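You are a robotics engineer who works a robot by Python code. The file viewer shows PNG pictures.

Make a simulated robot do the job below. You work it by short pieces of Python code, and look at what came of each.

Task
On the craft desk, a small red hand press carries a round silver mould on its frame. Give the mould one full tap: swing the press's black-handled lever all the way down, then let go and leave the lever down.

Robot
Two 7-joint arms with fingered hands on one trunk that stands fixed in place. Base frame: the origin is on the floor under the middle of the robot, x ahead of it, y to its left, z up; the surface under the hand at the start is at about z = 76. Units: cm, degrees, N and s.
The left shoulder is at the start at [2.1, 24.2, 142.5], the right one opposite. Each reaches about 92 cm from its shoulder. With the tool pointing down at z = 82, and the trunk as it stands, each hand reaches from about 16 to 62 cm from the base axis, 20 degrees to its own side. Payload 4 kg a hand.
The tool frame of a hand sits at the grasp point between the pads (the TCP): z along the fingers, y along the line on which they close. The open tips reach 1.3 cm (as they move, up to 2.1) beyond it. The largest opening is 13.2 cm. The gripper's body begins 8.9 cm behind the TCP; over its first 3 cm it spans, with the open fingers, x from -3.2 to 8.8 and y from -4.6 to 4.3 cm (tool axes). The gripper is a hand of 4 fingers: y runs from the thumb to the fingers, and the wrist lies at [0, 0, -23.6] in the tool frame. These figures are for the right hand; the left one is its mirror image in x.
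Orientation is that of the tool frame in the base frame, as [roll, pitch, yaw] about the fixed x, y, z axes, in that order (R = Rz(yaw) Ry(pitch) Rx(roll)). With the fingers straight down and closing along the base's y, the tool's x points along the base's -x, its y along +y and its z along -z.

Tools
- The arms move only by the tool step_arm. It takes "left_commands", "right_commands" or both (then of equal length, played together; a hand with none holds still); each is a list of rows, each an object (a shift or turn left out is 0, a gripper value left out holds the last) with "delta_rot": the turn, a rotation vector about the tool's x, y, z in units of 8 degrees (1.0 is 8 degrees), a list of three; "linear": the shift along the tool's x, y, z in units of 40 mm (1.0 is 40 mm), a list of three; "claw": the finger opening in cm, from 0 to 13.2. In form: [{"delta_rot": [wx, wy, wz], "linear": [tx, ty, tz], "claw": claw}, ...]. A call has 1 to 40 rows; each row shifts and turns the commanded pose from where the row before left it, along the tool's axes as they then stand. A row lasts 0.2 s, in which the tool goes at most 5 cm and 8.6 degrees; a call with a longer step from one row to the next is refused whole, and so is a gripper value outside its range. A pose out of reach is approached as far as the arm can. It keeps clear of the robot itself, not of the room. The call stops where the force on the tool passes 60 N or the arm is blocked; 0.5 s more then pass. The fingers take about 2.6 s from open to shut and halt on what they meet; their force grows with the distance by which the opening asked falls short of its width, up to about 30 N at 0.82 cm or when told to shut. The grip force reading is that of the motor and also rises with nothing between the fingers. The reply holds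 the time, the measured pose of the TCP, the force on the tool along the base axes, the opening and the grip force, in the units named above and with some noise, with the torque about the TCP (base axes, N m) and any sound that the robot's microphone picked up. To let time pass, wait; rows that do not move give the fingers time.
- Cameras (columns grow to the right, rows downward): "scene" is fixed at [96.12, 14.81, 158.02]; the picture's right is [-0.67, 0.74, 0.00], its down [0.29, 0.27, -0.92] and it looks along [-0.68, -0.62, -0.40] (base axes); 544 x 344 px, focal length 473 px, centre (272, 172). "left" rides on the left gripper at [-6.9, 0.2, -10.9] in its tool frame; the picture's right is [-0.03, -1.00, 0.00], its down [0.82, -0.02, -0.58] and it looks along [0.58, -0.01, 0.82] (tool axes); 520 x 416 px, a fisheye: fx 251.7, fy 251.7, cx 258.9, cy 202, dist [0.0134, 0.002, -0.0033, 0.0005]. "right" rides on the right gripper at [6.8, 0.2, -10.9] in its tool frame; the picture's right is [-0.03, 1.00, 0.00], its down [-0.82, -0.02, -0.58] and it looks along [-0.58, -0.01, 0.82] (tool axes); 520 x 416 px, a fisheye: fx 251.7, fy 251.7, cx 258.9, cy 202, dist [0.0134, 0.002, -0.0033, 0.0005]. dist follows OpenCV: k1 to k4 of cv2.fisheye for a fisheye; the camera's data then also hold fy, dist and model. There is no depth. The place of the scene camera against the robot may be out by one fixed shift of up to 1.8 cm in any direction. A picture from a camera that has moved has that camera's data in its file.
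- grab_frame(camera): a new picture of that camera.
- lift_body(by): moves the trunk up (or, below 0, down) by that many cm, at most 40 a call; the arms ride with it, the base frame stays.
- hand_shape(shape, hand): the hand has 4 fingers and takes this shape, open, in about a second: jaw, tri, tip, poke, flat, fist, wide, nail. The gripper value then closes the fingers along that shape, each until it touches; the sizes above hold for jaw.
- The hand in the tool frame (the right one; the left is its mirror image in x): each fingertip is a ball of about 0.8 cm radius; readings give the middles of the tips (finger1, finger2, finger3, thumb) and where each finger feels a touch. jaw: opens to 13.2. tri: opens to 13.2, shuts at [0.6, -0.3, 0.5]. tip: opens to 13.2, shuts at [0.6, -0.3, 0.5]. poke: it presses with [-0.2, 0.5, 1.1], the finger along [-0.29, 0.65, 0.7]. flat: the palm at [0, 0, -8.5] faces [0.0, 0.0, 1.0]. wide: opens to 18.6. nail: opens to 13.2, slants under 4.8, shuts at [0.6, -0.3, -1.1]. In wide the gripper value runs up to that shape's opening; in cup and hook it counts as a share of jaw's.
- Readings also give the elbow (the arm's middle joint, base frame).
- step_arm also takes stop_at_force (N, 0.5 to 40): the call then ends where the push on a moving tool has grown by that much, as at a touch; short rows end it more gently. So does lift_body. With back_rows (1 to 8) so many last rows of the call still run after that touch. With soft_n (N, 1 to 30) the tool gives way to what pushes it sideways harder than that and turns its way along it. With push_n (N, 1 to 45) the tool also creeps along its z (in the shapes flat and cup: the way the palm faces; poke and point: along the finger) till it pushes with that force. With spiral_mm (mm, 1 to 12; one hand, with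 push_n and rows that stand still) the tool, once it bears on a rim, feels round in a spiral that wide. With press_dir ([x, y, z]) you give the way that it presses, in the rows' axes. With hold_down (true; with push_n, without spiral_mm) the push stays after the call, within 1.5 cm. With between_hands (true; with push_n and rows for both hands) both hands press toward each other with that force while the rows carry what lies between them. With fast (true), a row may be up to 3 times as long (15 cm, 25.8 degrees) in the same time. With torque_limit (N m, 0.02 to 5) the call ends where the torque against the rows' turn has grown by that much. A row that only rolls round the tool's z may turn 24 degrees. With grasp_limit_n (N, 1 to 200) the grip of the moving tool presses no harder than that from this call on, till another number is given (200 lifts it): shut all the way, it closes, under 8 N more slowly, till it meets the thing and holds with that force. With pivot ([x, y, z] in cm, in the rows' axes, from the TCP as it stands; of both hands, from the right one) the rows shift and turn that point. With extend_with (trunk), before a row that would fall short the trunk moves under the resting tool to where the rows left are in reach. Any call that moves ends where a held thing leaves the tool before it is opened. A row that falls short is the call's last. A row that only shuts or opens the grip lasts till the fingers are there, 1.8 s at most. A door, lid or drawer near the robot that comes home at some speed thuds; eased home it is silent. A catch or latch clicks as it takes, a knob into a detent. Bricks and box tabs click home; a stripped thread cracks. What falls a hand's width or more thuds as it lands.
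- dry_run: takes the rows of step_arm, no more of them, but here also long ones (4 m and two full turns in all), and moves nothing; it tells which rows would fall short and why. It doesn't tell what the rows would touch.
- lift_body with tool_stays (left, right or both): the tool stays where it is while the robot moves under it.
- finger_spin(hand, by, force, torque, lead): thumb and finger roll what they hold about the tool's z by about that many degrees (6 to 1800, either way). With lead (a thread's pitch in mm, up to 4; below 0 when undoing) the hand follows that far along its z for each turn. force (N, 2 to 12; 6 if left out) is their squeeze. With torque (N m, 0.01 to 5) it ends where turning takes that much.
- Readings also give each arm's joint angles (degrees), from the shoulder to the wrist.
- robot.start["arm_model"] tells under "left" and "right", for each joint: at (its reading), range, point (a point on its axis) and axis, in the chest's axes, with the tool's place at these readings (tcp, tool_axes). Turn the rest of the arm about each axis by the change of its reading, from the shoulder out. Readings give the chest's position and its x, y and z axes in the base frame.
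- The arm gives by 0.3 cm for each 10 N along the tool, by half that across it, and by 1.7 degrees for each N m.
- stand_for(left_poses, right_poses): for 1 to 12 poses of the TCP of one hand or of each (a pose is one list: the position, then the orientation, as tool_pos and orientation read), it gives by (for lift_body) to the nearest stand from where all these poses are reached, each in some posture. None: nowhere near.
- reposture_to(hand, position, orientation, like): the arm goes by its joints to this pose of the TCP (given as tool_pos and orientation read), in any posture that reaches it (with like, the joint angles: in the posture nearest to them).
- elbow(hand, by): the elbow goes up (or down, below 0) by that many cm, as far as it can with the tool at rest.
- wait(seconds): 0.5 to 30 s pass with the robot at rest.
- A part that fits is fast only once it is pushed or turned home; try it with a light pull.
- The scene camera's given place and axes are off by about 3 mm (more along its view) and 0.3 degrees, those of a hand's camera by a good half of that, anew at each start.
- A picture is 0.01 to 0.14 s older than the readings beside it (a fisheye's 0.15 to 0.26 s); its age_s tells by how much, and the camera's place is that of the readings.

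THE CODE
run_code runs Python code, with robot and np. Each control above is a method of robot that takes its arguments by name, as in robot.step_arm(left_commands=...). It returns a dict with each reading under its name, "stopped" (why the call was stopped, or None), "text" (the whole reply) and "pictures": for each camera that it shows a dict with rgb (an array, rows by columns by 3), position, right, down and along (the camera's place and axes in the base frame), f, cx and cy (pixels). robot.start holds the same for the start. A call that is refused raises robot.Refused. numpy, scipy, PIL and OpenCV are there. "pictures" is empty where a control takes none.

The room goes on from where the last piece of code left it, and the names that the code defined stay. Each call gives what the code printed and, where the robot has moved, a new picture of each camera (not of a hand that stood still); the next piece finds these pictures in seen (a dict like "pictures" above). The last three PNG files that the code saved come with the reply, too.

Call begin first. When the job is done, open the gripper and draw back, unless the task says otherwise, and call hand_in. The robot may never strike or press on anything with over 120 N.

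Request:
begin()

```text
The code runs in /workdir/runs/start0.
time_s: 0.0
left_tool_pos: [46.82, -5.17, 132.73]
left_orientation: [-180.0, 0.0, 179.9]
left_wrist_force: [0.2, -0.5, 1.0]
left_wrist_torque: [0.02, -0.01, 0.01]
left_opening: 13.19
left_grip_force: 0.1
left_shape: jaw
left_fingertips: [[-1.8, 7.38, 0.46], [1.78, 7.41, 0.47], [1.82, -7.4, 0.5], [-1.78, -7.46, 0.53]]
left_joint angles: [112.1, 6.9, -95.9, 82.2, -68.0, 90.0, -15.8]
left_elbow: [35.29, 25.35, 155.7]
right_tool_pos: [40.79, -48.05, 125.01]
right_orientation: [-179.9, 0.0, -179.9]
right_wrist_force: [0.2, 0.3, 0.5]
right_wrist_torque: [0.02, 0.0, 0.0]
right_opening: 13.18
right_grip_force: 0.0
right_shape: jaw
right_fingertips: [[1.83, 7.48, 0.47], [-1.82, 7.4, 0.47], [-1.75, -7.43, 0.5], [1.8, -7.37, 0.54]]
right_joint angles: [-17.7, 115.1, 10.1, 106.2, -69.0, 75.0, 109.6]
right_elbow: [9.54, -56.22, 156.35]
trunk travel left (down, up): [-65.0, 10.5]
chest position: [0.17, -0.01, 142.34]
chest axes: [[1.0, 0.0, -0.0036], [0.0, 1.0, 0.0001], [0.0036, -0.0001, 1.0]]
at 0 s; pictures: scene, right, left
```

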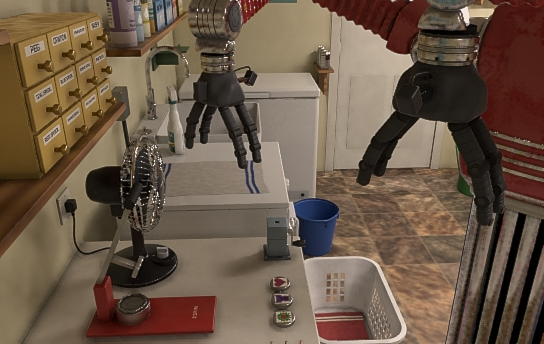

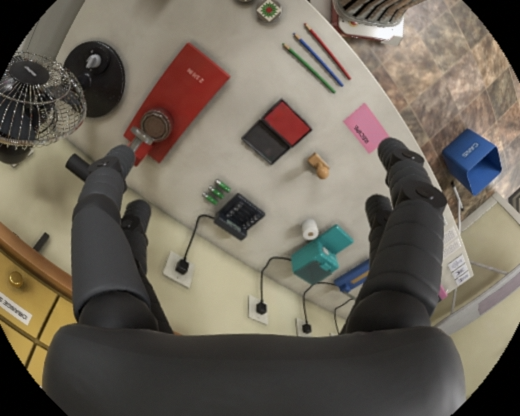

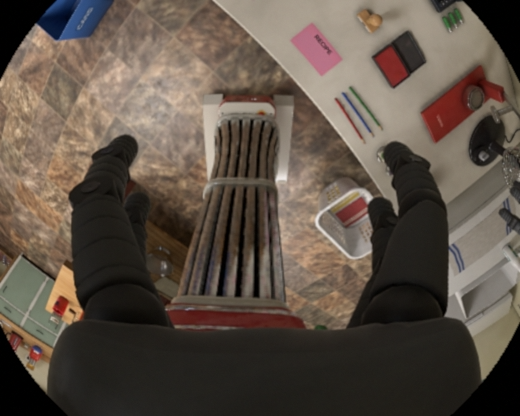

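```python
from PIL import Image
import cv2, json
st=robot.start
print(st.keys())
for k,v in st['pictures'].items():
    print(k,{a:b for a,b in v.items() if a!='rgb'})
print(st['arm_model'])
def save(p,name,box=None,s=3):
    im=Image.fromarray(np.asarray(p['rgb']).astype(np.uint8))
    if box: im=im.crop(box)
    im=im.resize((im.width*s,im.height*s),Image.LANCZOS); im.save(name)
P0=st['pictures']
save(P0['scene'],'a.png',(40,170,320,344),5)
save(P0['right'],'b.png',(0,10,260,230),5)
save(P0['left'],'c.png',(380,30,520,200),6)
```

```text
dict_keys(['stopped', 'text', 'time_s', 'left_tool_pos', 'left_orientation', 'left_wrist_force', 'left_wrist_torque', 'left_opening', 'left_grip_force', 'left_shape', 'left_fingertips', 'left_joint angles', 'left_elbow', 'right_tool_pos', 'right_orientation', 'right_wrist_force', 'right_wrist_torque', 'right_opening', 'right_grip_force', 'right_shape', 'right_fingertips', 'right_joint angles', 'right_elbow', 'trunk travel left (down, up)', 'chest position', 'chest axes', 'pictures', 'arm_model'])
scene {'position': array([ 96.12,  14.81, 158.02]), 'right': array([-0.6729,  0.7397,  0.    ]), 'down': array([ 0.2933,  0.2668, -0.918 ]), 'along': array([-0.6791, -0.6177, -0.3965]), 'f': 472.6, 'cx': 272.0, 'cy': 172.0, 'age_s': 0.039}
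right {'position': array([ 33.93, -47.95, 136.08]), 'right': array([0.0254, 0.9997, 0.0016]), 'down': array([ 0.8169, -0.0217,  0.5764]), 'along': array([ 0.5762, -0.0132, -0.8172]), 'f': 251.7, 'cx': 258.9, 'cy': 202.0, 'fy': 251.7, 'dist': array([ 0.0134,  0.002 , -0.0033,  0.0005]), 'model': 'fisheye', 'age_s': 0.205}
left {'position': array([ 53.65,  -4.96, 143.64]), 'right': array([ 2.540e-02, -9.997e-01, -4.000e-04]), 'down': array([-0.8153, -0.0209,  0.5785]), 'along': array([-0.5784, -0.0143, -0.8156]), 'f': 251.7, 'cx': 258.9, 'cy': 202.0, 'fy': 251.7, 'dist': array([ 0.0134,  0.002 , -0.0033,  0.0005]), 'model': 'fisheye', 'age_s': 0.152}
{'left': {'at': [112.08, 6.89, -95.88, 82.16, -68.04, 90.02, -15.85], 'range': [[-66.0, 170.0], [-23.0, 147.0], [-147.0, 147.0], [2.0, 144.0], [-164.0, 164.0], [-115.0, 115.0], [-172.0, 172.0]], 'point': [[1.89, 17.05, 0.15], [1.89, 24.25, 0.15], [11.65, 25.52, 4.12], [34.87, 25.44, 13.22], [40.47, 16.18, 14.39], [46.54, -5.17, 14.43], [46.56, -5.17, 8.93]], 'axis': [[0.0, -1.0, 0.0001], [-0.3766, 0.0001, 0.9264], [-0.9197, -0.1199, -0.3739], [0.3632, 0.1017, -0.9261], [-0.2732, 0.962, -0.0015], [0.962, 0.2732, 0.0036], [-0.0038, 0.0001, 1.0]], 'slides': [False, False, False, False, False, False, False], 'tcp': [46.63, -5.18, -9.21], 'tool_axes': [[-1.0, -0.0001, -0.0038], [-0.0001, 1.0, -0.0001], [0.0038, -0.0001, -1.0]]}, 'right': {'at': [-17.74, 115.14, 10.1, 106.19, -69.01, 75.01, 109.61], 'range': [[-66.0, 170.0], [-23.0, 147.0], [-147.0, 147.0], [2.0, 144.0], [-164.0, 164.0], [-115.0, 115.0], [-172.0, 172.0]], 'point': [[1.89, -17.03, 0.15], [1.89, -24.23, 0.15], [3.26, -33.83, 4.45], [9.5, -56.01, 14.01], [20.25, -55.24, 12.42], [40.47, -48.05, 6.76], [40.49, -48.05, 1.26]], 'axis': [[0.0, -1.0, 0.0001], [-0.9527, 0.0,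 0.3041], [0.1292, -0.9052, 0.4048], [0.1039, 0.4183, 0.9023], [0.9111, 0.3239, -0.2551], [-0.3353, 0.9421, -0.0012], [0.0039, 0.0001, -1.0]], 'slides': [False, False, False, False, False, False, False], 'tcp': [40.56, -48.05, -16.88], 'tool_axes': [[-1.0, 0.0004, -0.0039], [0.0004, 1.0, 0.0001], [0.0039, 0.0001, -1.0]]}}
at 0 s; pictures: a.png, b.png, c.png
```

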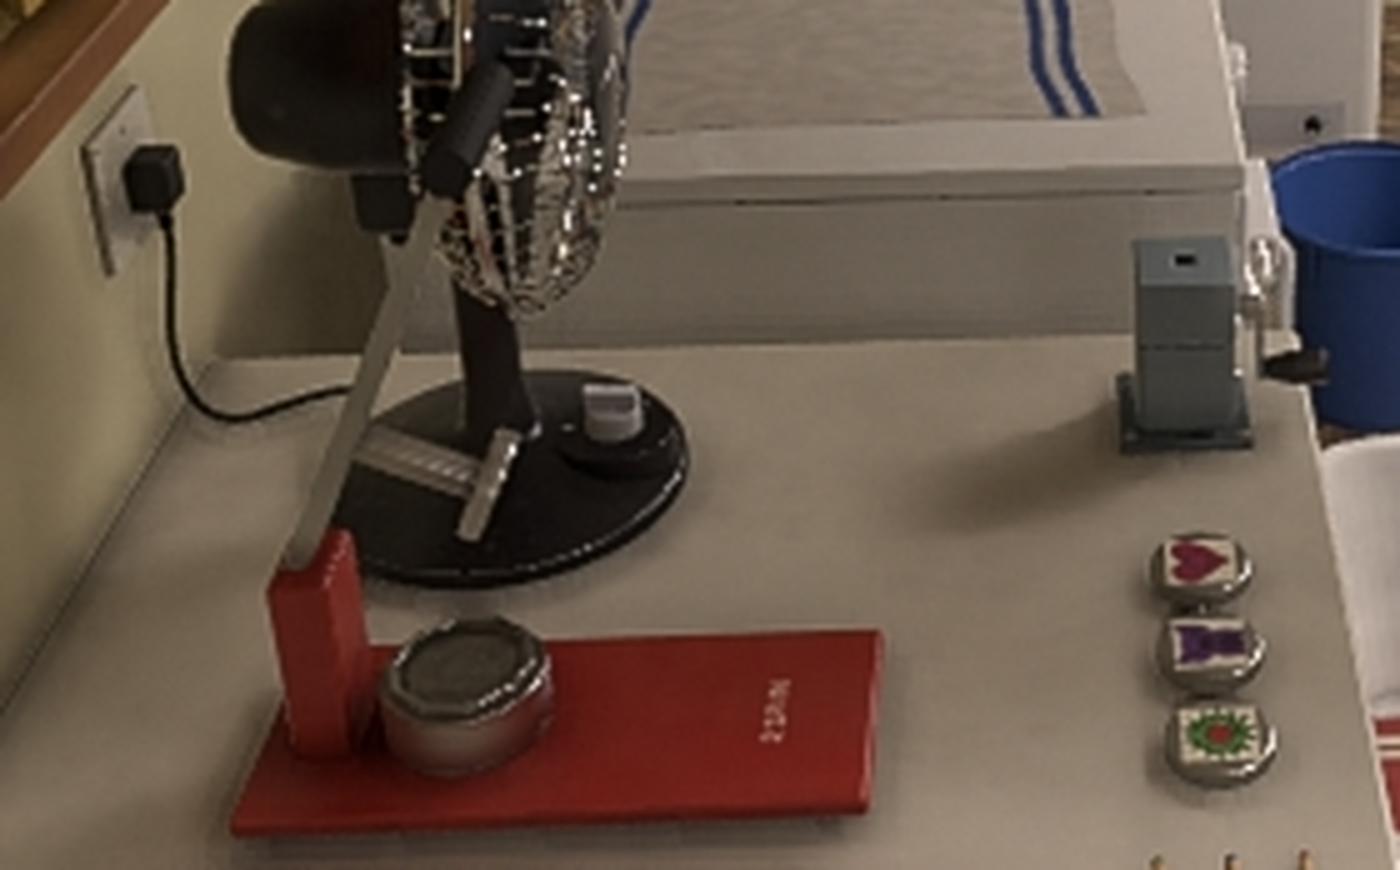

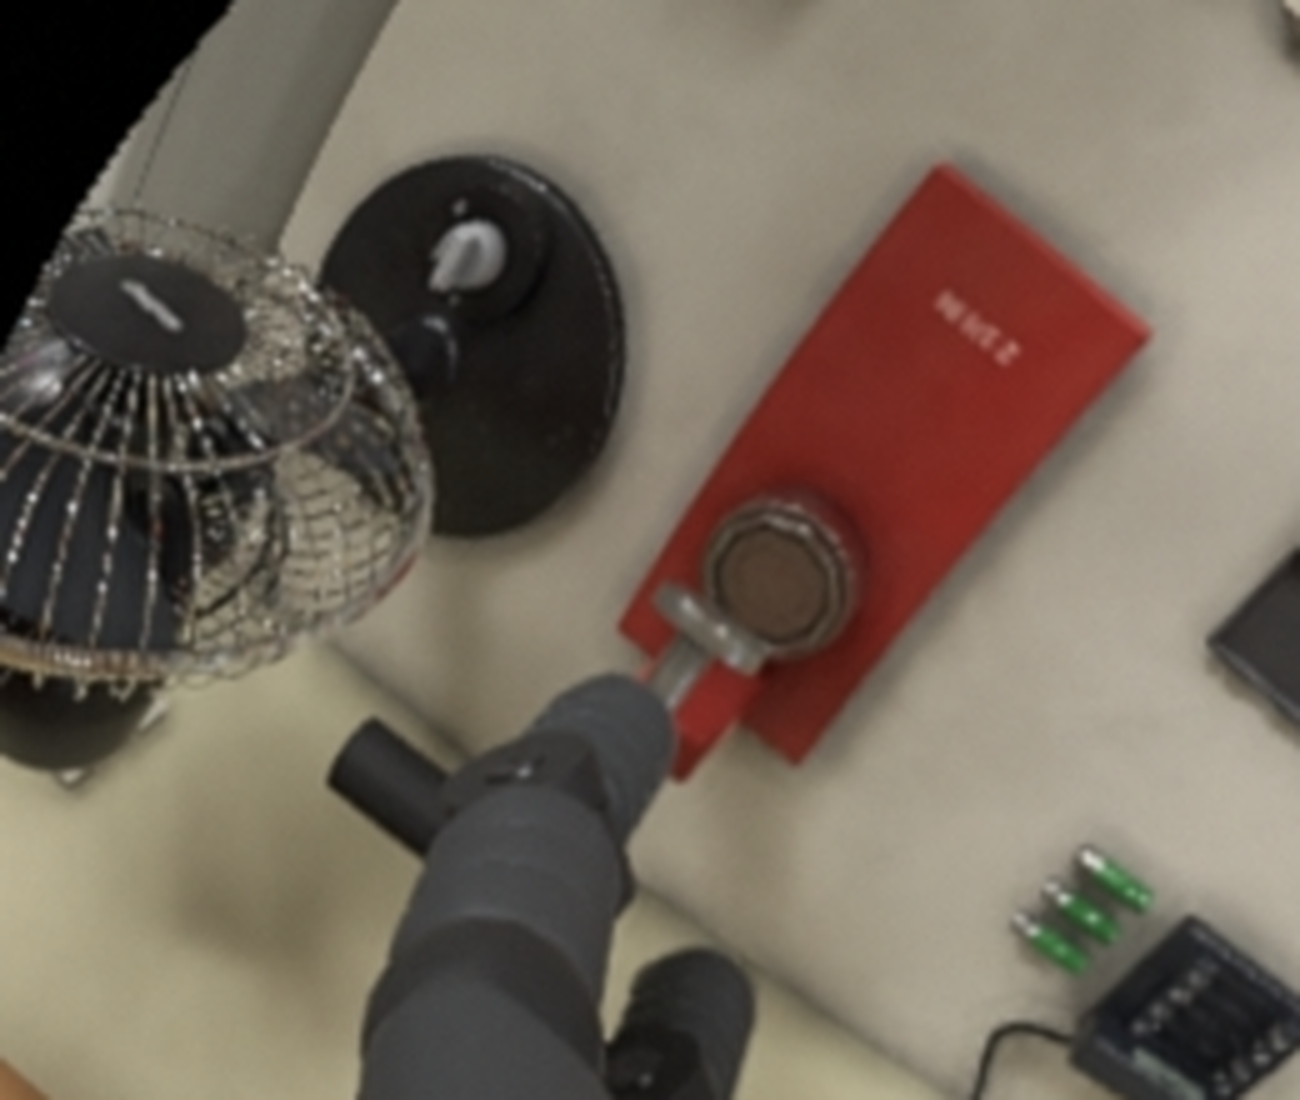

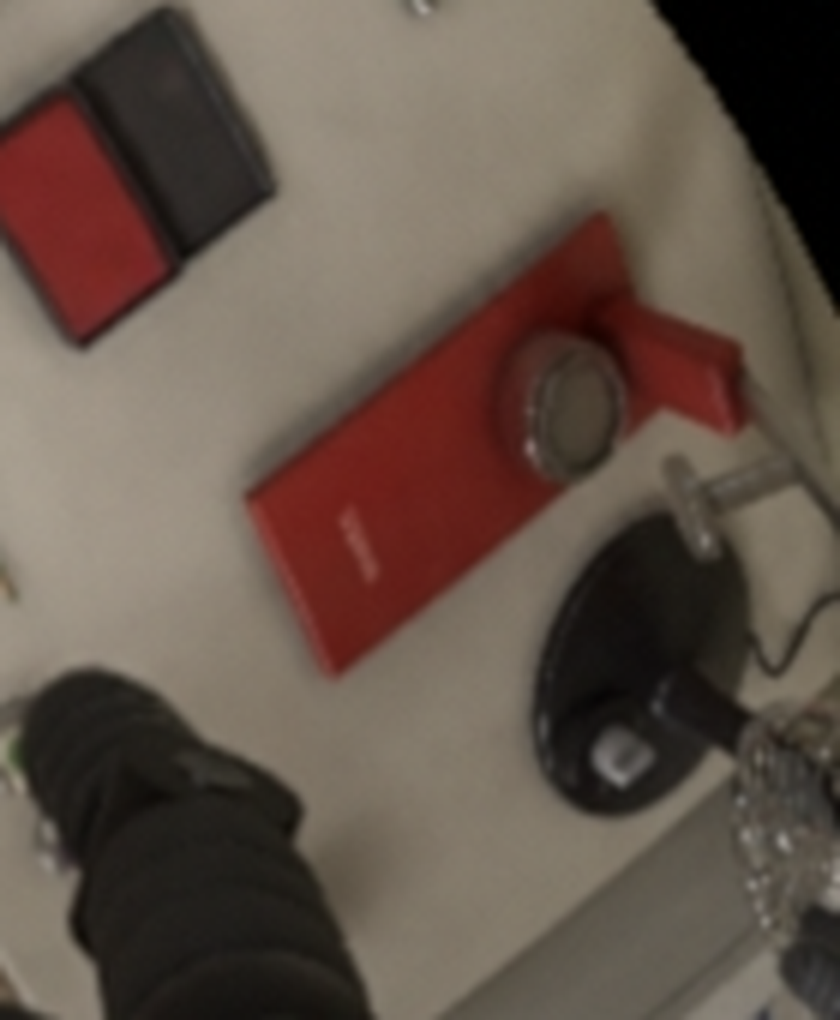

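```python
from scipy.spatial.transform import Rotation as Rot
np.set_printoptions(precision=2,suppress=True)
def ray(p,u,v):
    x=(u-p['cx'])/p['f']; y=(v-p['cy'])/p.get('fy',p['f'])
    if p.get('model')=='fisheye':
        rd=np.hypot(x,y); th=rd; k=p['dist']
        for _ in range(20):
            th=rd/(1+k[0]*th**2+k[1]*th**4+k[2]*th**6+k[3]*th**8)
        d=np.array([x/rd*np.sin(th),y/rd*np.sin(th),np.cos(th)])
    else: d=np.array([x,y,1.])
    d=d[0]*np.array(p['right'])+d[1]*np.array(p['down'])+d[2]*np.array(p['along'])
    return np.array(p['position'],float),d/np.linalg.norm(d)
def proj(p,X):
    q=np.array(X,float)-p['position']; c=np.array([q@p['right'],q@p['down'],q@p['along']])
    if p.get('model')=='fisheye':
        r=np.hypot(c[0],c[1]); th=np.arctan2(r,c[2]); k=p['dist']
        rd=th*(1+k[0]*th**2+k[1]*th**4+k[2]*th**6+k[3]*th**8)
        return np.array([p['cx']+p['f']*rd*c[0]/r,p['cy']+p['fy']*rd*c[1]/r])
    return np.array([p['cx']+p['f']*c[0]/c[2],p['cy']+p['f']*c[1]/c[2]])
def tri(rs):
    A=np.zeros((3,3));b=np.zeros(3)
    for o,d in rs:
        M=np.eye(3)-np.outer(d,d);A+=M;b+=M@o
    X=np.linalg.solve(A,b)
    return X,np.array([np.linalg.norm(np.cross(X-o,d)) for o,d in rs])
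def onz(r,z):
    o,d=r; return o+d*(z-o[2])/d[2]
S=lambda x,y: ray(P0['scene'],40+x/5-.5,170+y/5-.5)
Rr=lambda x,y: ray(P0['right'],x/5-.5,10+y/5-.5)
L=lambda x,y: ray(P0['left'],380+x/6-.5,30+y/6-.5)
print('front far',tri([S(880,632),Rr(943,163),L(333,678)]),tri([Rr(943,163),L(333,678)]))
print('front near',tri([S(866,800),Rr(1152,333),L(250,497)]),tri([Rr(1152,333),L(250,497)]))
print('back near',tri([S(233,823),Rr(797,765),L(605,212)]),tri([Rr(797,765),L(605,212)]))
print('mould',tri([S(466,665),Rr(777,580),L(578,412)]))
print('die',tri([S(490,485),Rr(708,630),L(692,505)]))
print('handle far',tri([S(495,72),Rr(352,750)]))
print('hinge',tri([S(298,555),L(745,375)]))
print('fan knob',tri([S(612,400),Rr(468,255),L(625,760)]))
```

```text
front far (array([ 31.92, -62.99,  78.86]), array([0.88, 0.24, 1.  ])) (array([ 31.65, -63.69,  76.59]), array([0.06, 0.06]))
front near (array([ 40.61, -54.26,  78.67]), array([0.88, 0.32, 1.06])) (array([ 40.67, -54.7 ,  76.41]), array([0.1, 0.1]))
back near (array([ 61.34, -75.26,  78.27]), array([1.01, 0.24, 1.  ])) (array([ 61.88, -76.09,  76.28]), array([0.14, 0.14]))
mould (array([ 50.01, -72.51,  82.12]), array([1.08, 0.39, 1.05]))
die (array([ 48.43, -70.99,  92.67]), array([0.9 , 0.18, 0.91]))
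handle far (array([ 44.08, -72.82, 112.34]), array([0.81, 0.81]))
hinge (array([ 55.79, -75.67,  90.34]), array([1., 1.]))
fan knob (array([ 31.7 , -85.46,  82.92]), array([1.31, 0.38, 1.08]))
at 0 s; pictures: none, as the robot has not moved
```

```python
state={'r':st}
def pose(r=None,h='right'):
    r=r or state['r']
    return np.array(r[h+'_tool_pos'],float),Rot.from_euler('xyz',r[h+'_orientation'],degrees=True).as_matrix()
def rows_through(p0,R0,wps,claw=None,step=3.0,ang=6.0):
    rows=[];p=p0.copy();R=R0.copy()
    for p1,R1 in wps:
        p1=np.array(p1,float)
        rv=Rot.from_matrix(R.T@R1).as_rotvec()
        n=max(1,int(np.ceil(np.linalg.norm(p1-p)/step)),int(np.ceil(np.degrees(np.linalg.norm(rv))/ang)))
        dp=(p1-p)/n; dR=Rot.from_rotvec(rv/n).as_matrix()
        for i in range(n):
            row={'linear':list(map(float,R.T@dp/4)),'delta_rot':list(map(float,np.degrees(rv/n)/8))}
            if claw is not None: row['claw']=claw
            rows.append(row); R=R@dR; p=p+dp
    return rows
def show(r,h='right'):
    print('t',r['time_s'],'stopped',r['stopped'],'pos',r[h+'_tool_pos'],'ori',r[h+'_orientation'],'F',r[h+'_wrist_force'],'T',r[h+'_wrist_torque'],'open',r[h+'_opening'],'grip',r[h+'_grip_force'],'q',r[h+'_joint angles'],'elbow',r[h+'_elbow'])
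def go(wps,claw=None,step=3.0,ang=6.0,**kw):
    p0,R0=pose()
    r=robot.step_arm(right_commands=rows_through(p0,R0,wps,claw,step,ang),**kw); state['r']=r; show(r); return r
def dry(wps,step=3.0,ang=6.0):
    p0,R0=pose()
    r=robot.dry_run(right_commands=rows_through(p0,R0,wps,None,step,ang)); print(r['text']); return r
def frame(x,z):
    x=np.array(x,float);z=np.array(z,float);z/=np.linalg.norm(z);x=x-z*(x@z);x/=np.linalg.norm(x)
    return np.column_stack([x,np.cross(z,x),z])
A=np.array([-0.706,0.708,0]);A/=np.linalg.norm(A);Z=np.array([0,0,1.]);SS=np.cross(A,Z)
print(SS)
Rv=frame(A,-Z)
dry([([36,-54,124],Rv)])
r=go([([36,-54,124],Rv)],stop_at_force=None) if False else go([([36,-54,124],Rv)])
print(r['text'])
```

```text
[ 0.71  0.71 -0.  ]
every row is in reach
right fingertips at the last pose, as now bent (base frame): [[39.9, -47.5, 123.7], [42.4, -50.1, 123.7], [31.9, -60.5, 123.7], [29.4, -57.9, 123.7]]
t 2.8 stopped None pos [35.92, -53.92, 124.13] ori [179.7, -0.2, 134.8] F [0.4, 0.3, 0.7] T [0.01, -0.01, -0.03] open 13.18 grip 0.0 q [4.9, 112.7, -14.7, 107.2, -70.2, 74.8, 145.8] elbow [4.12, -57.12, 155.29]
time_s: 2.8
left_tool_pos: [46.78, -5.13, 132.7]
left_orientation: [-180.0, -0.1, 179.9]
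left_wrist_force: [0.5, 1.1, 0.7]
left_wrist_torque: [0.04, 0.01, -0.01]
left_opening: 13.19
left_grip_force: 0.1
left_shape: jaw
left_fingertips: [[-1.8, 7.38, 0.46], [1.78, 7.41, 0.47], [1.82, -7.4, 0.5], [-1.78, -7.46, 0.53]]
left_joint angles: [112.1, 6.9, -95.9, 82.2, -68.0, 90.0, -15.8]
left_elbow: [35.15, 25.35, 155.35]
right_tool_pos: [35.92, -53.92, 124.13]
right_orientation: [179.7, -0.2, 134.8]
right_wrist_force: [0.4, 0.3, 0.7]
right_wrist_torque: [0.01, -0.01, -0.03]
right_opening: 13.18
right_grip_force: 0.0
right_shape: jaw
right_fingertips: [[1.83, 7.48, 0.47], [-1.82, 7.4, 0.47], [-1.75, -7.43, 0.5], [1.8, -7.37, 0.54]]
right_joint angles: [4.9, 112.7, -14.7, 107.2, -70.2, 74.8, 145.8]
right_elbow: [4.12, -57.12, 155.29]
right joints allow a turn about the tool's z of: [50.0, -320.0]
trunk travel left (down, up): [-65.0, 10.5]
chest position: [0.27, -0.1, 142.23]
chest axes: [[1.0, 0.0, -0.0036], [0.0, 1.0, 0.0], [0.0036, 0.0, 1.0]]
at 3 s; pictures: scene, right
```

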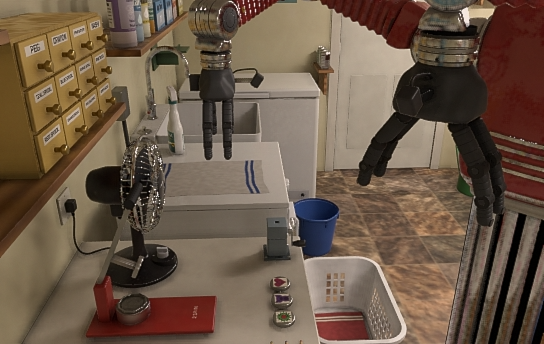

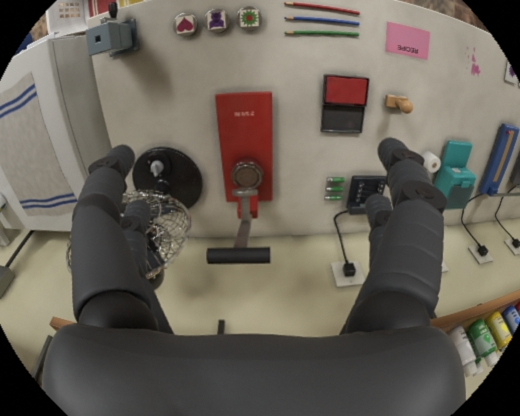

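```python
P1=dict(seen)
save(P1['right'],'a.png',(170,80,330,290),6)
r=go([([48,-45,118],frame(A+0.35*SS,-Z-0.3*SS))])
P2={'right':robot.grab_frame(camera='right')['pictures']['right']}
save(P2['right'],'b.png',None,3)
```

```text
t 4.5 stopped None pos [48.2, -44.97, 118.09] ori [-163.8, 5.6, 117.3] F [0.2, 0.1, -1.1] T [0.03, -0.02, -0.01] open 13.18 grip 0.1 q [-48.8, 143.8, 14.9, 88.4, -55.8, 66.8, 172.5] elbow [26.22, -44.68, 159.25]
at 4 s; pictures: scene, right, a.png, b.png
```

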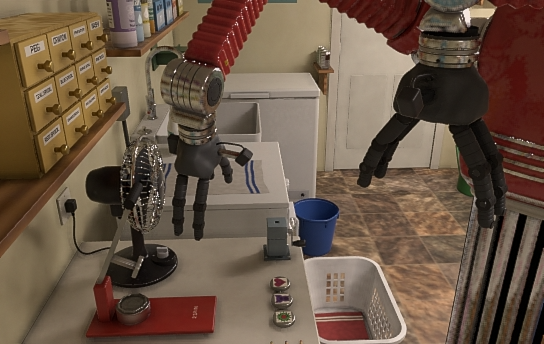

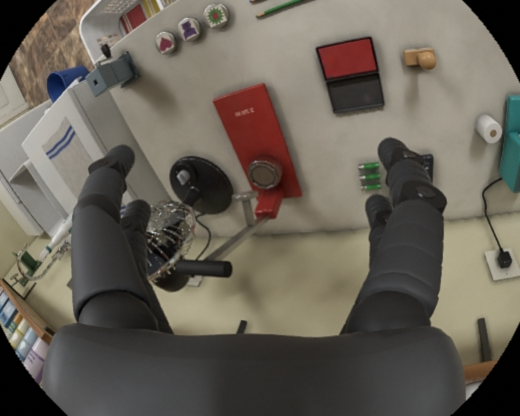

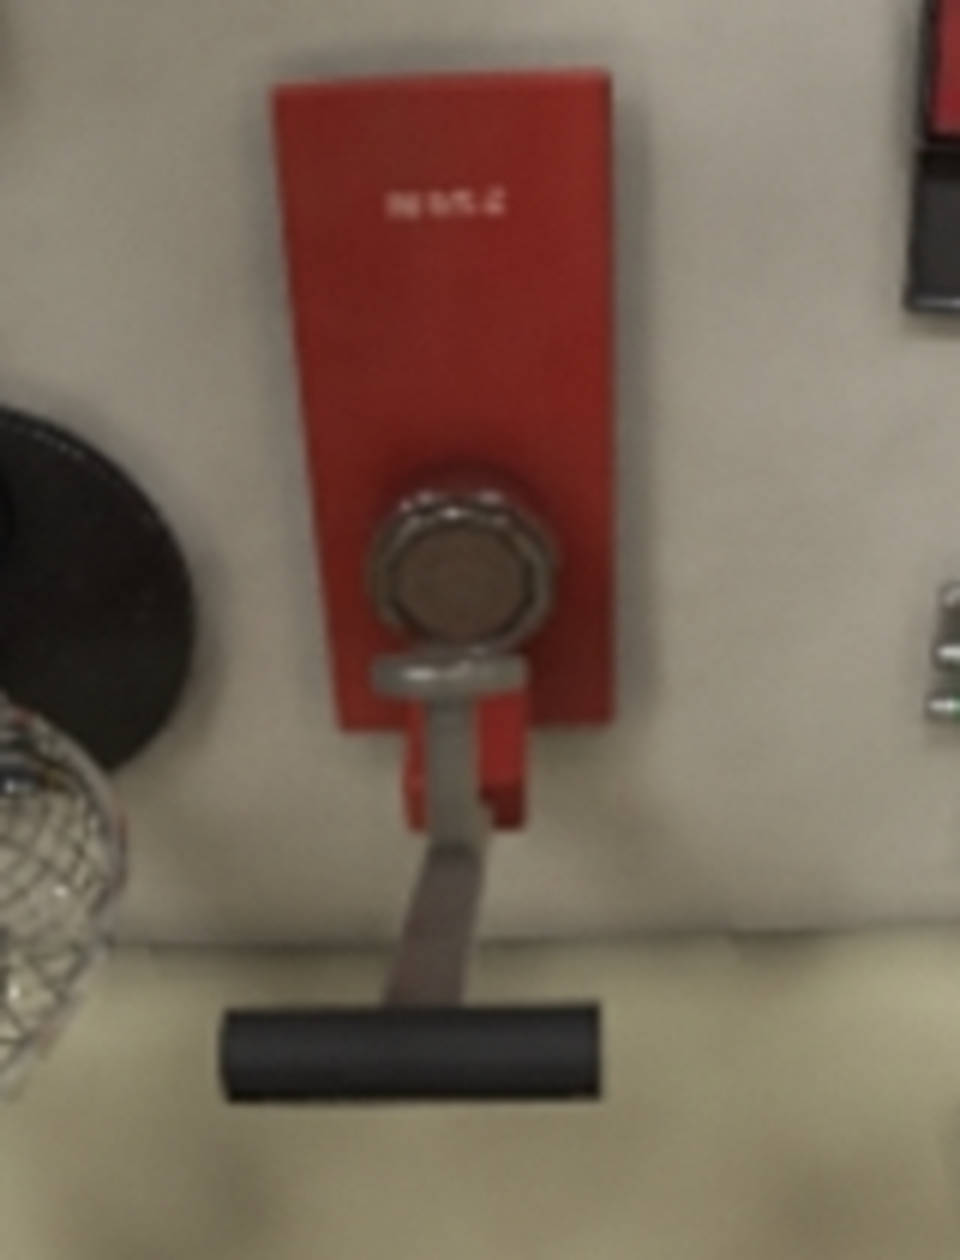

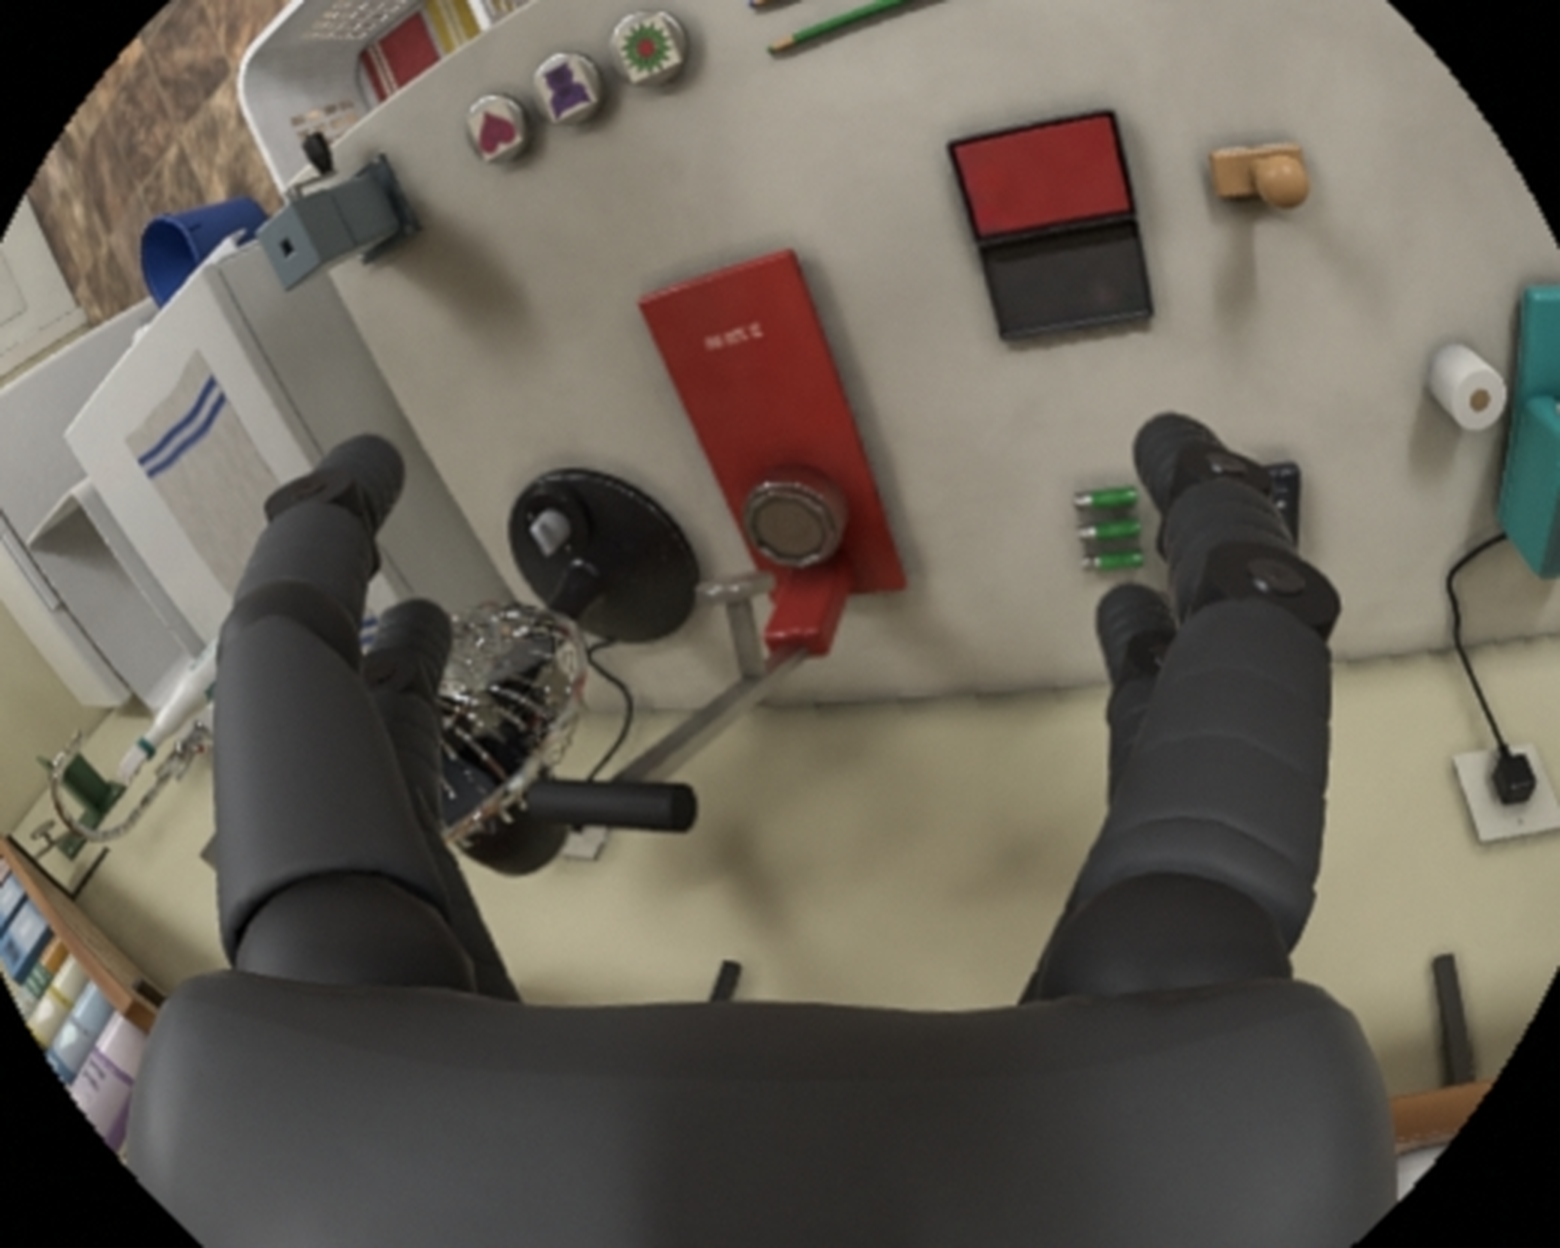

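```python
R1=lambda x,y: ray(P1['right'],170+x/6-.5,80+y/6-.5)
R2=lambda x,y: ray(P2['right'],x/3-.5,y/3-.5)
def pf(X): return np.array([X@A,X@SS,X[2]])
def T(n,rs):
    X,e=tri(rs); print(n,X,'a,s,z',pf(X),e); return X
ff=T('front far',[Rr(943,163),L(333,678),R1(273,90),R2(640,302)])
fn=T('front near',[Rr(1152,333),L(250,497),R1(610,70),R2(793,250)])
bn=T('back near',[Rr(797,765),L(605,212),R1(613,722),R2(905,586)])
bf=T('back far',[Rr(620,628),R1(338,730)])
mo=T('mould',[Rr(777,580),L(578,412),R1(460,578),R2(790,523)])
di=T('die',[Rr(708,630),L(692,505),R1(450,675),R2(734,587)])
hf=T('handle far',[Rr(352,750),R1(224,1057),R2(530,800)])
hn=T('handle near',[R1(600,1052),R2(683,807)])
hi=T('hinge',[L(745,375),R2(803,655)])
# scene shift
Am=np.zeros((3,3));b=np.zeros(3)
for X,(o,d) in [(ff,S(880,632)),(fn,S(866,800)),(bn,S(233,823)),(mo,S(466,665)),(di,S(490,485)),(hn,S(445,175)),(hf,S(495,72))]:
    M=np.eye(3)-np.outer(d,d);Am+=M;b+=M@(X-o); print(M@(X-o))
sh=np.linalg.solve(Am+0.05*np.eye(3),b);print(sh)
SC=dict(P0['scene']);SC['position']=SC['position']+sh
S2=lambda x,y: ray(SC,40+x/5-.5,170+y/5-.5)
T('hinge',[L(745,375),R2(803,655),S2(298,560)])
T('handle near',[R1(600,1052),R2(683,807),S2(445,175)])
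T('handle far',[Rr(352,750),R1(224,1057),R2(530,800),S2(495,72)])
save(P2['right'],'a.png',(150,130,330,300),7)
save(P0['scene'],'b.png',(0,0,280,260),4)
```

```text
front far [ 31.63 -63.75  76.56] a,s,z [-67.48 -22.62  76.56] [0.08 0.06 0.09 0.13]
front near [ 40.66 -54.58  76.5 ] a,s,z [-67.36  -9.75  76.5 ] [0.12 0.14 0.19 0.08]
back near [ 61.82 -75.89  76.57] a,s,z [-97.39  -9.81  76.57] [0.15 0.17 0.13 0.1 ]
back far [ 53.71 -86.69  73.78] a,s,z [-99.31 -23.18  73.78] [0.04 0.04]
mould [ 50.27 -73.44  79.94] a,s,z [-87.5  -16.26  79.94] [0.04 0.09 0.02 0.09]
die [ 48.61 -71.59  91.3 ] a,s,z [-85.02 -16.13  91.3 ] [0.12 0.16 0.09 0.16]
handle far [ 44.   -73.06 111.09] a,s,z [-82.81 -20.43 111.09] [0.07 0.06 0.02]
handle near [ 50.79 -67.36 110.37] a,s,z [-83.56 -11.6  110.37] [0.01 0.01]
hinge [ 55.95 -79.31  86.4 ] a,s,z [-95.66 -16.39  86.4 ] [0.14 0.14]
[ 0.81  1.06 -1.72]
[ 0.98  1.2  -1.75]
[ 0.93  1.03 -1.6 ]
[ 1.01  1.08 -1.89]
[ 0.72  0.73 -1.5 ]
[ 0.35  0.62 -1.46]
[-0.02  0.81 -1.55]
[ 1.15  1.73 -1.02]
hinge [ 55.74 -77.79  87.63] a,s,z [-94.44 -15.46  87.63] [0.16 0.27 0.15]
handle near [ 50.88 -67.5  110.21] a,s,z [-83.72 -11.63 110.21] [0.04 0.11 0.09]
handle far [ 44.15 -73.47 110.81] a,s,z [-83.2  -20.61 110.81] [0.14 0.06 0.22 0.22]
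at 4 s; pictures: a.png, b.png
```

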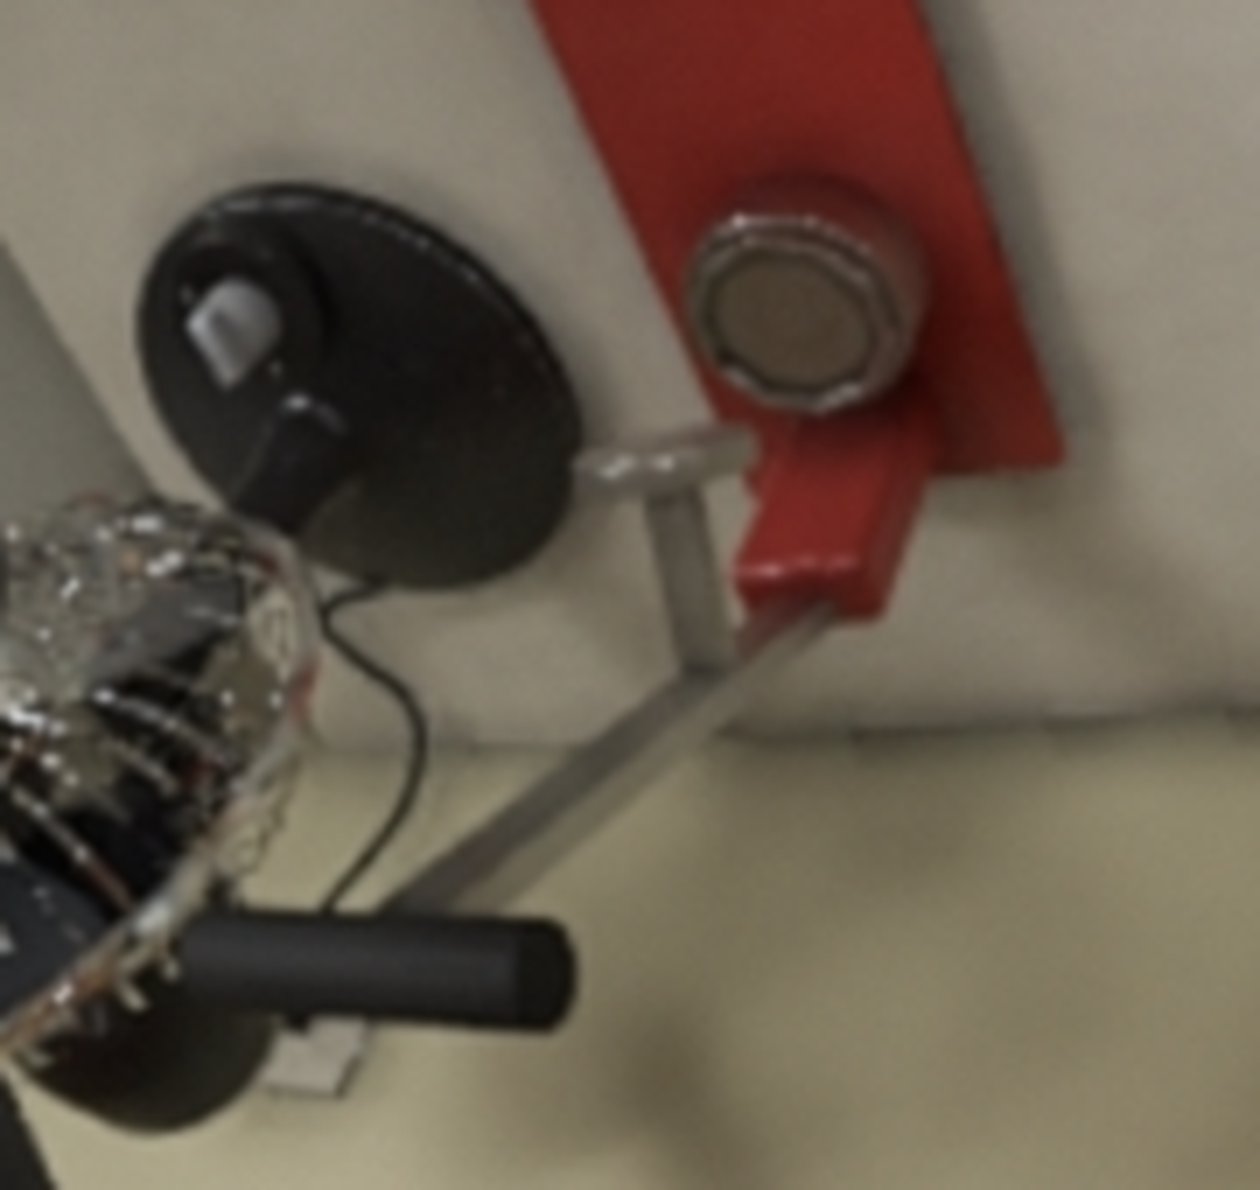

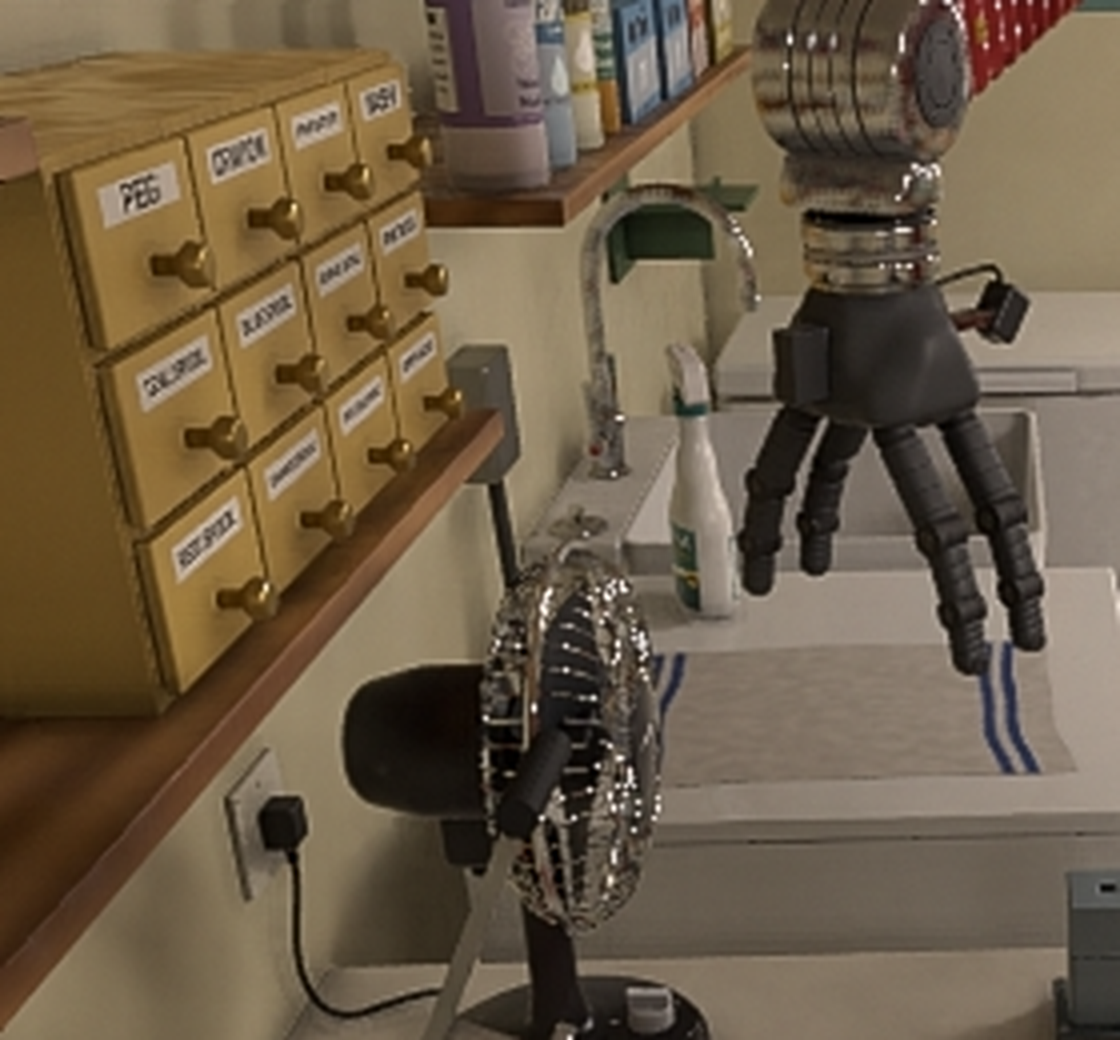

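```python
def onplane(r,n,c):
    o,d=r; return o+d*(c-o@n)/(d@n)
def W(a,s,z): return a*A+s*SS+z*Z
T('shelf corner',[ray(SC,125,103),ray(P1['right'],52,319)])
for z in (95,100,105): print('fan edge',pf(onz(ray(P1['right'],192,222),z)))
T('fan logo',[Rr(150,305),ray(SC,164,190)])
T('sharpener top',[S2(1185,260),R2(287,247),ray(P1['right'],97,40)])
for n,(x,y) in dict(hinge=(298,555),colTL=(268,590),colTR=(352,535),lever_mid=(355,430),lever_top=(432,205),die=(490,485),die_lo=(468,540),die_hi=(510,432)).items():
    print(n,pf(onplane(S2(x,y),SS,-16.2)))
Ha,Hz,s0=-94.8,87.3,-16.15
ha,hz=-83.4,110.5
Rad=np.hypot(ha-Ha,hz-Hz);th0=np.degrees(np.arctan2(hz-Hz,ha-Ha));print(Rad,th0)
def arc(th,dr=0,sg=-1,off=0):
    t=np.radians(th);u=np.cos(t)*A+np.sin(t)*Z
    t2=np.radians(th+off);u2=np.cos(t2)*A+np.sin(t2)*Z
    return W(Ha,s0,Hz)+(Rad+dr)*u, frame(sg*SS,-u2)
for sg in (-1,1):
    print('sg',sg)
    dry([(np.array([40,-52,122.]),frame(A,-Z)),arc(th0,10,sg),arc(th0,0,sg)]+[arc(t,0,sg) for t in (50,35,20,10,0,-5)]+[arc(-3,8,sg)],step=8,ang=20)
```

```text
shelf corner [  28.49 -102.32  121.21] a,s,z [-92.57 -52.07 121.21] [0.58 0.58]
fan edge [-89.79 -27.35  95.  ]
fan edge [-85.68 -25.51 100.  ]
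fan edge [-81.58 -23.67 105.  ]
fan logo [ 29.62 -86.67 100.51] a,s,z [-82.28 -40.22 100.51] [0.84 0.84]
sharpener top [  3.76 -66.95  86.42] a,s,z [-50.07 -44.61  86.42] [0.23 0.13 0.3 ]
hinge [-94.57 -16.2   87.29]
colTL [-96.3  -16.2   85.28]
colTR [-91.83 -16.2   88.37]
lever_mid [-90.89 -16.2   94.34]
lever_top [-85.83 -16.2  106.27]
die [-84.92 -16.2   91.04]
die_lo [-86.33 -16.2   87.89]
die_hi [-83.65 -16.2   94.01]
25.849564793241683 63.83145307805514
sg -1
right hand would fall short: row 11, 12, 13, 14, 15, 16, 17 (row 11: joint 5 at its end (1 is at the shoulder); short by 3.4 cm and 8.0 degrees; another posture of the arm reaches the last pose; with extend_with the robot looks for a place from which the rows are in reach)
right fingertips at the last pose, as now bent (base frame): [[30.8, -56.4, 78.0], [33.3, -53.9, 78.1], [32.7, -53.4, 92.8], [30.2, -55.9, 92.8]]
sg 1
right hand would fall short: row 7, 12, 13, 14, 15, 16, 17 (row 7: joint 2, 7 at its end (1 is at the shoulder); short by 1.5 cm and 9.0 degrees; another posture of the arm reaches the last pose; with extend_with the robot looks for a place from which the rows are in reach)
right fingertips at the last pose, as now bent (base frame): [[32.7, -53.4, 92.8], [30.2, -55.9, 92.8], [30.8, -56.4, 78.0], [33.3, -53.9, 78.1]]
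at 4 s; pictures: scene
```

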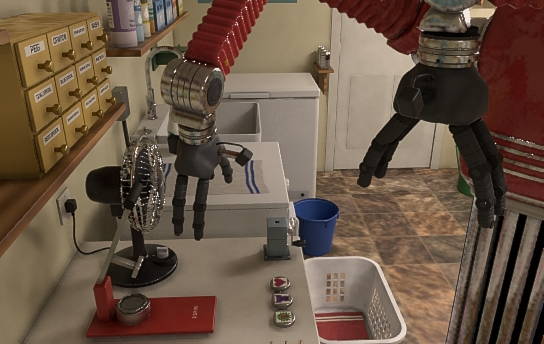

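```python
AM=st['arm_model']['right']
q0=np.array(AM['at']);rng=np.array(AM['range']);pts=np.array(AM['point']);axs=np.array(AM['axis']);axs/=np.linalg.norm(axs,axis=1)[:,None]
def fk(q,chest=np.array([0.2,0,142.3])):
    R=np.eye(3);t=np.zeros(3);J=[]
    for i in range(7):
        J.append(R@pts[i]+t+chest)
        Ri=Rot.from_rotvec(axs[i]*np.radians(q[i]-q0[i])).as_matrix()
        t=t+R@(pts[i]-Ri@pts[i]);R=R@Ri
    return R@np.array(AM['tcp'])+t+chest,R@np.array(AM['tool_axes']).T,np.array(J)
p,R,J=fk(state['r']['right_joint angles']);print(p,R,pose())
from scipy.optimize import least_squares
def ik(p,R,qs,chest=np.array([0.2,0,142.3]),w=0.003):
    def f(q):
        a,b,_=fk(q,chest)
        return np.r_[a-p,Rot.from_matrix(R.T@b).as_rotvec()*30,w*(q-qs)]
    s=least_squares(f,np.clip(qs,rng[:,0]+1.1,rng[:,1]-1.1),bounds=(rng[:,0]+1,rng[:,1]-1))
    return s.x,np.linalg.norm(s.fun[:6])
for dz in (0,-15,-25):
  for off in (0,20):
    print('dz',dz,'off',off)
    ch=np.array([0.2,0,142.3+dz]);q=q0.copy()
    for t in (64,55,45,35,25,15,5,-3):
        q,e=ik(*arc(t,0,-1,off),q,ch);print('  ',t,q.round(0),round(e,2),pf(fk(q,ch)[2][3]).round(0))
```

```text
[ 48.07 -45.03 118.43] [[-0.46  0.87 -0.2 ]
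 [ 0.88  0.42 -0.21]
 [-0.1  -0.27 -0.96]] (array([ 48.2 , -44.97, 118.09]), array([[-0.46,  0.87, -0.2 ],
       [ 0.88,  0.42, -0.21],
       [-0.1 , -0.28, -0.96]]))
dz 0 off 0
   64 [-44. 110.   7.  82. -93.  38.  57.] 0.0 [-50. -31. 149.]
   55 [ -36.   95.    7.   96. -128.   46.   78.] 0.0 [-47. -37. 144.]
   45 [ -35.   83.    6.  106. -157.   53.   91.] 0.0 [-44. -40. 137.]
   35 [  39.  -17.   92.  108. -163.   55.  -67.] 3.82 [-29.   5. 115.]
   25 [  34.  -21.   92.  105. -153.   46.  -73.] 0.0 [-25.   5. 114.]
   15 [  27.  -21.   93.   94. -121.   38.  -98.] 0.0 [-23.   2. 112.]
   5 [  28.  -16.  103.   76.  -93.   48. -130.] 0.0 [-25.   0. 111.]
   -3 [  27.   -6.  110.   53.  -81.   61. -150.] 0.0 [-29.  -4. 110.]
dz 0 off 20
   64 [-65. 117.  24.  56. -55.  57.  24.] 0.01 [-52. -25. 147.]
   55 [-48. 111.  10.  79. -78.  44.  46.] 0.0 [-50. -30. 149.]
   45 [ -39.   99.    6.   95. -114.   44.   72.] 0.0 [-48. -36. 145.]
   35 [ -47.   93.    8.  105. -145.   46.   96.] 0.0 [-46. -38. 142.]
   25 [ -28.   70.   -1.  106. -163.   55.   85.] 2.03 [-40. -41. 130.]
   15 [  46.  -18.  106.  103. -163.   51.  -81.] 0.36 [-30.   7. 118.]
   5 [  37.  -18.  106.   92. -137.   44.  -97.] 0.0 [-27.   5. 114.]
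   -3 [  34.  -14.  110.   78. -114.   45. -120.] 0.0 [-28.   2. 113.]
dz -15 off 0
   64 [-17. 109.   3.  84. -89.  59.  48.] 0.0 [-47. -35. 138.]
   55 [  -0.  113.  -21.  102. -106.   47.   69.] 0.0 [-44. -37. 140.]
   45 [  10.  111.  -36.  116. -136.   48.   95.] 0.0 [-43. -39. 139.]
   35 [  24.  104.  -56.  124. -163.   58.  110.] 0.02 [-43. -41. 134.]
   25 [ -54.  143.  -17.  124. -163.   71.  171.] 4.97 [-51. -14. 142.]
   15 [ -65.  140.   -8.  122. -163.   86.  171.] 6.53 [-53. -14. 136.]
   5 [ -65.  139.   -8.  122. -163.   89.  171.] 11.48 [-53. -15. 136.]
   -3 [ -65.  138.   -7.  122. -163.   90.  171.] 16.35 [-53. -15. 136.]
dz -15 off 20
   64 [-44. 117.  23.  57. -63.  75.  26.] 0.01 [-50. -28. 138.]
   55 [-25. 103.  17.  82. -87.  72.  43.] 0.0 [-47. -35. 134.]
   45 [ -26.   82.   32.  101. -116.   82.   52.] 0.0 [-44. -40. 123.]
   35 [ -31.   70.   35.  115. -134.   80.   58.] 0.0 [-40. -42. 117.]
   25 [ -36.   61.   31.  123. -154.   74.   64.] 0.0 [-36. -43. 113.]
   15 [ -46.   63.   30.  123. -163.   64.   75.] 3.57 [-35. -45. 115.]
   5 [  19.  -22.   73.  118. -163.   49.  -46.] 0.32 [-20.   0.  96.]
   -3 [  10.  -22.   68.  109. -147.   31.  -53.] 0.0 [-16.  -3.  94.]
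dz -25 off 0
   64 [-12. 113.   8.  79. -84.  69.  42.] 0.0 [-46. -34. 131.]
   55 [  9. 115. -15.  99. -96.  59.  57.] 0.0 [-42. -38. 132.]
   45 [  19.  117.  -32.  116. -118.   52.   79.] 0.0 [-40. -40. 132.]
   35 [  26.  115.  -46.  128. -146.   56.  101.] 0.0 [-39. -42. 130.]
   25 [ 102.  109. -114.  133. -163.   70.   86.] 2.0 [-37. -46. 114.]
   15 [ 149.  146. -135.  131. -163.   58.   37.] 6.88 [-25. -40.  92.]
   5 [ 143.  146. -137.  124. -163.   38.   36.] 11.53 [-23. -42.  94.]
   -3 [ 143.  146. -141.  111. -163.   16.   31.] 14.77 [-23. -41.  93.]
dz -25 off 20
   64 [-39. 122.  24.  49. -61.  87.  22.] 0.01 [-50. -26. 131.]
   55 [-17. 109.  17.  77. -81.  81.  39.] 0.0 [-47. -34. 129.]
   45 [ 10. 112. -15.  99. -90.  67.  54.] 0.0 [-43. -38. 130.]
   35 [  19.  116.  -32.  115. -107.   54.   73.] 0.0 [-40. -40. 132.]
   25 [  25.  114.  -46.  127. -135.   54.   95.] 0.0 [-40. -41. 130.]
   15 [  27.  108.  -59.  132. -163.   62.  113.] 0.01 [-41. -42. 126.]
   5 [ -51.  144.  -18.  130. -163.   75.  171.] 4.9 [-51. -14. 133.]
   -3 [ -65.  140.   -8.  124. -163.   88.  171.] 5.85 [-53. -14. 126.]
at 4 s; pictures: none, as the robot has not moved
```

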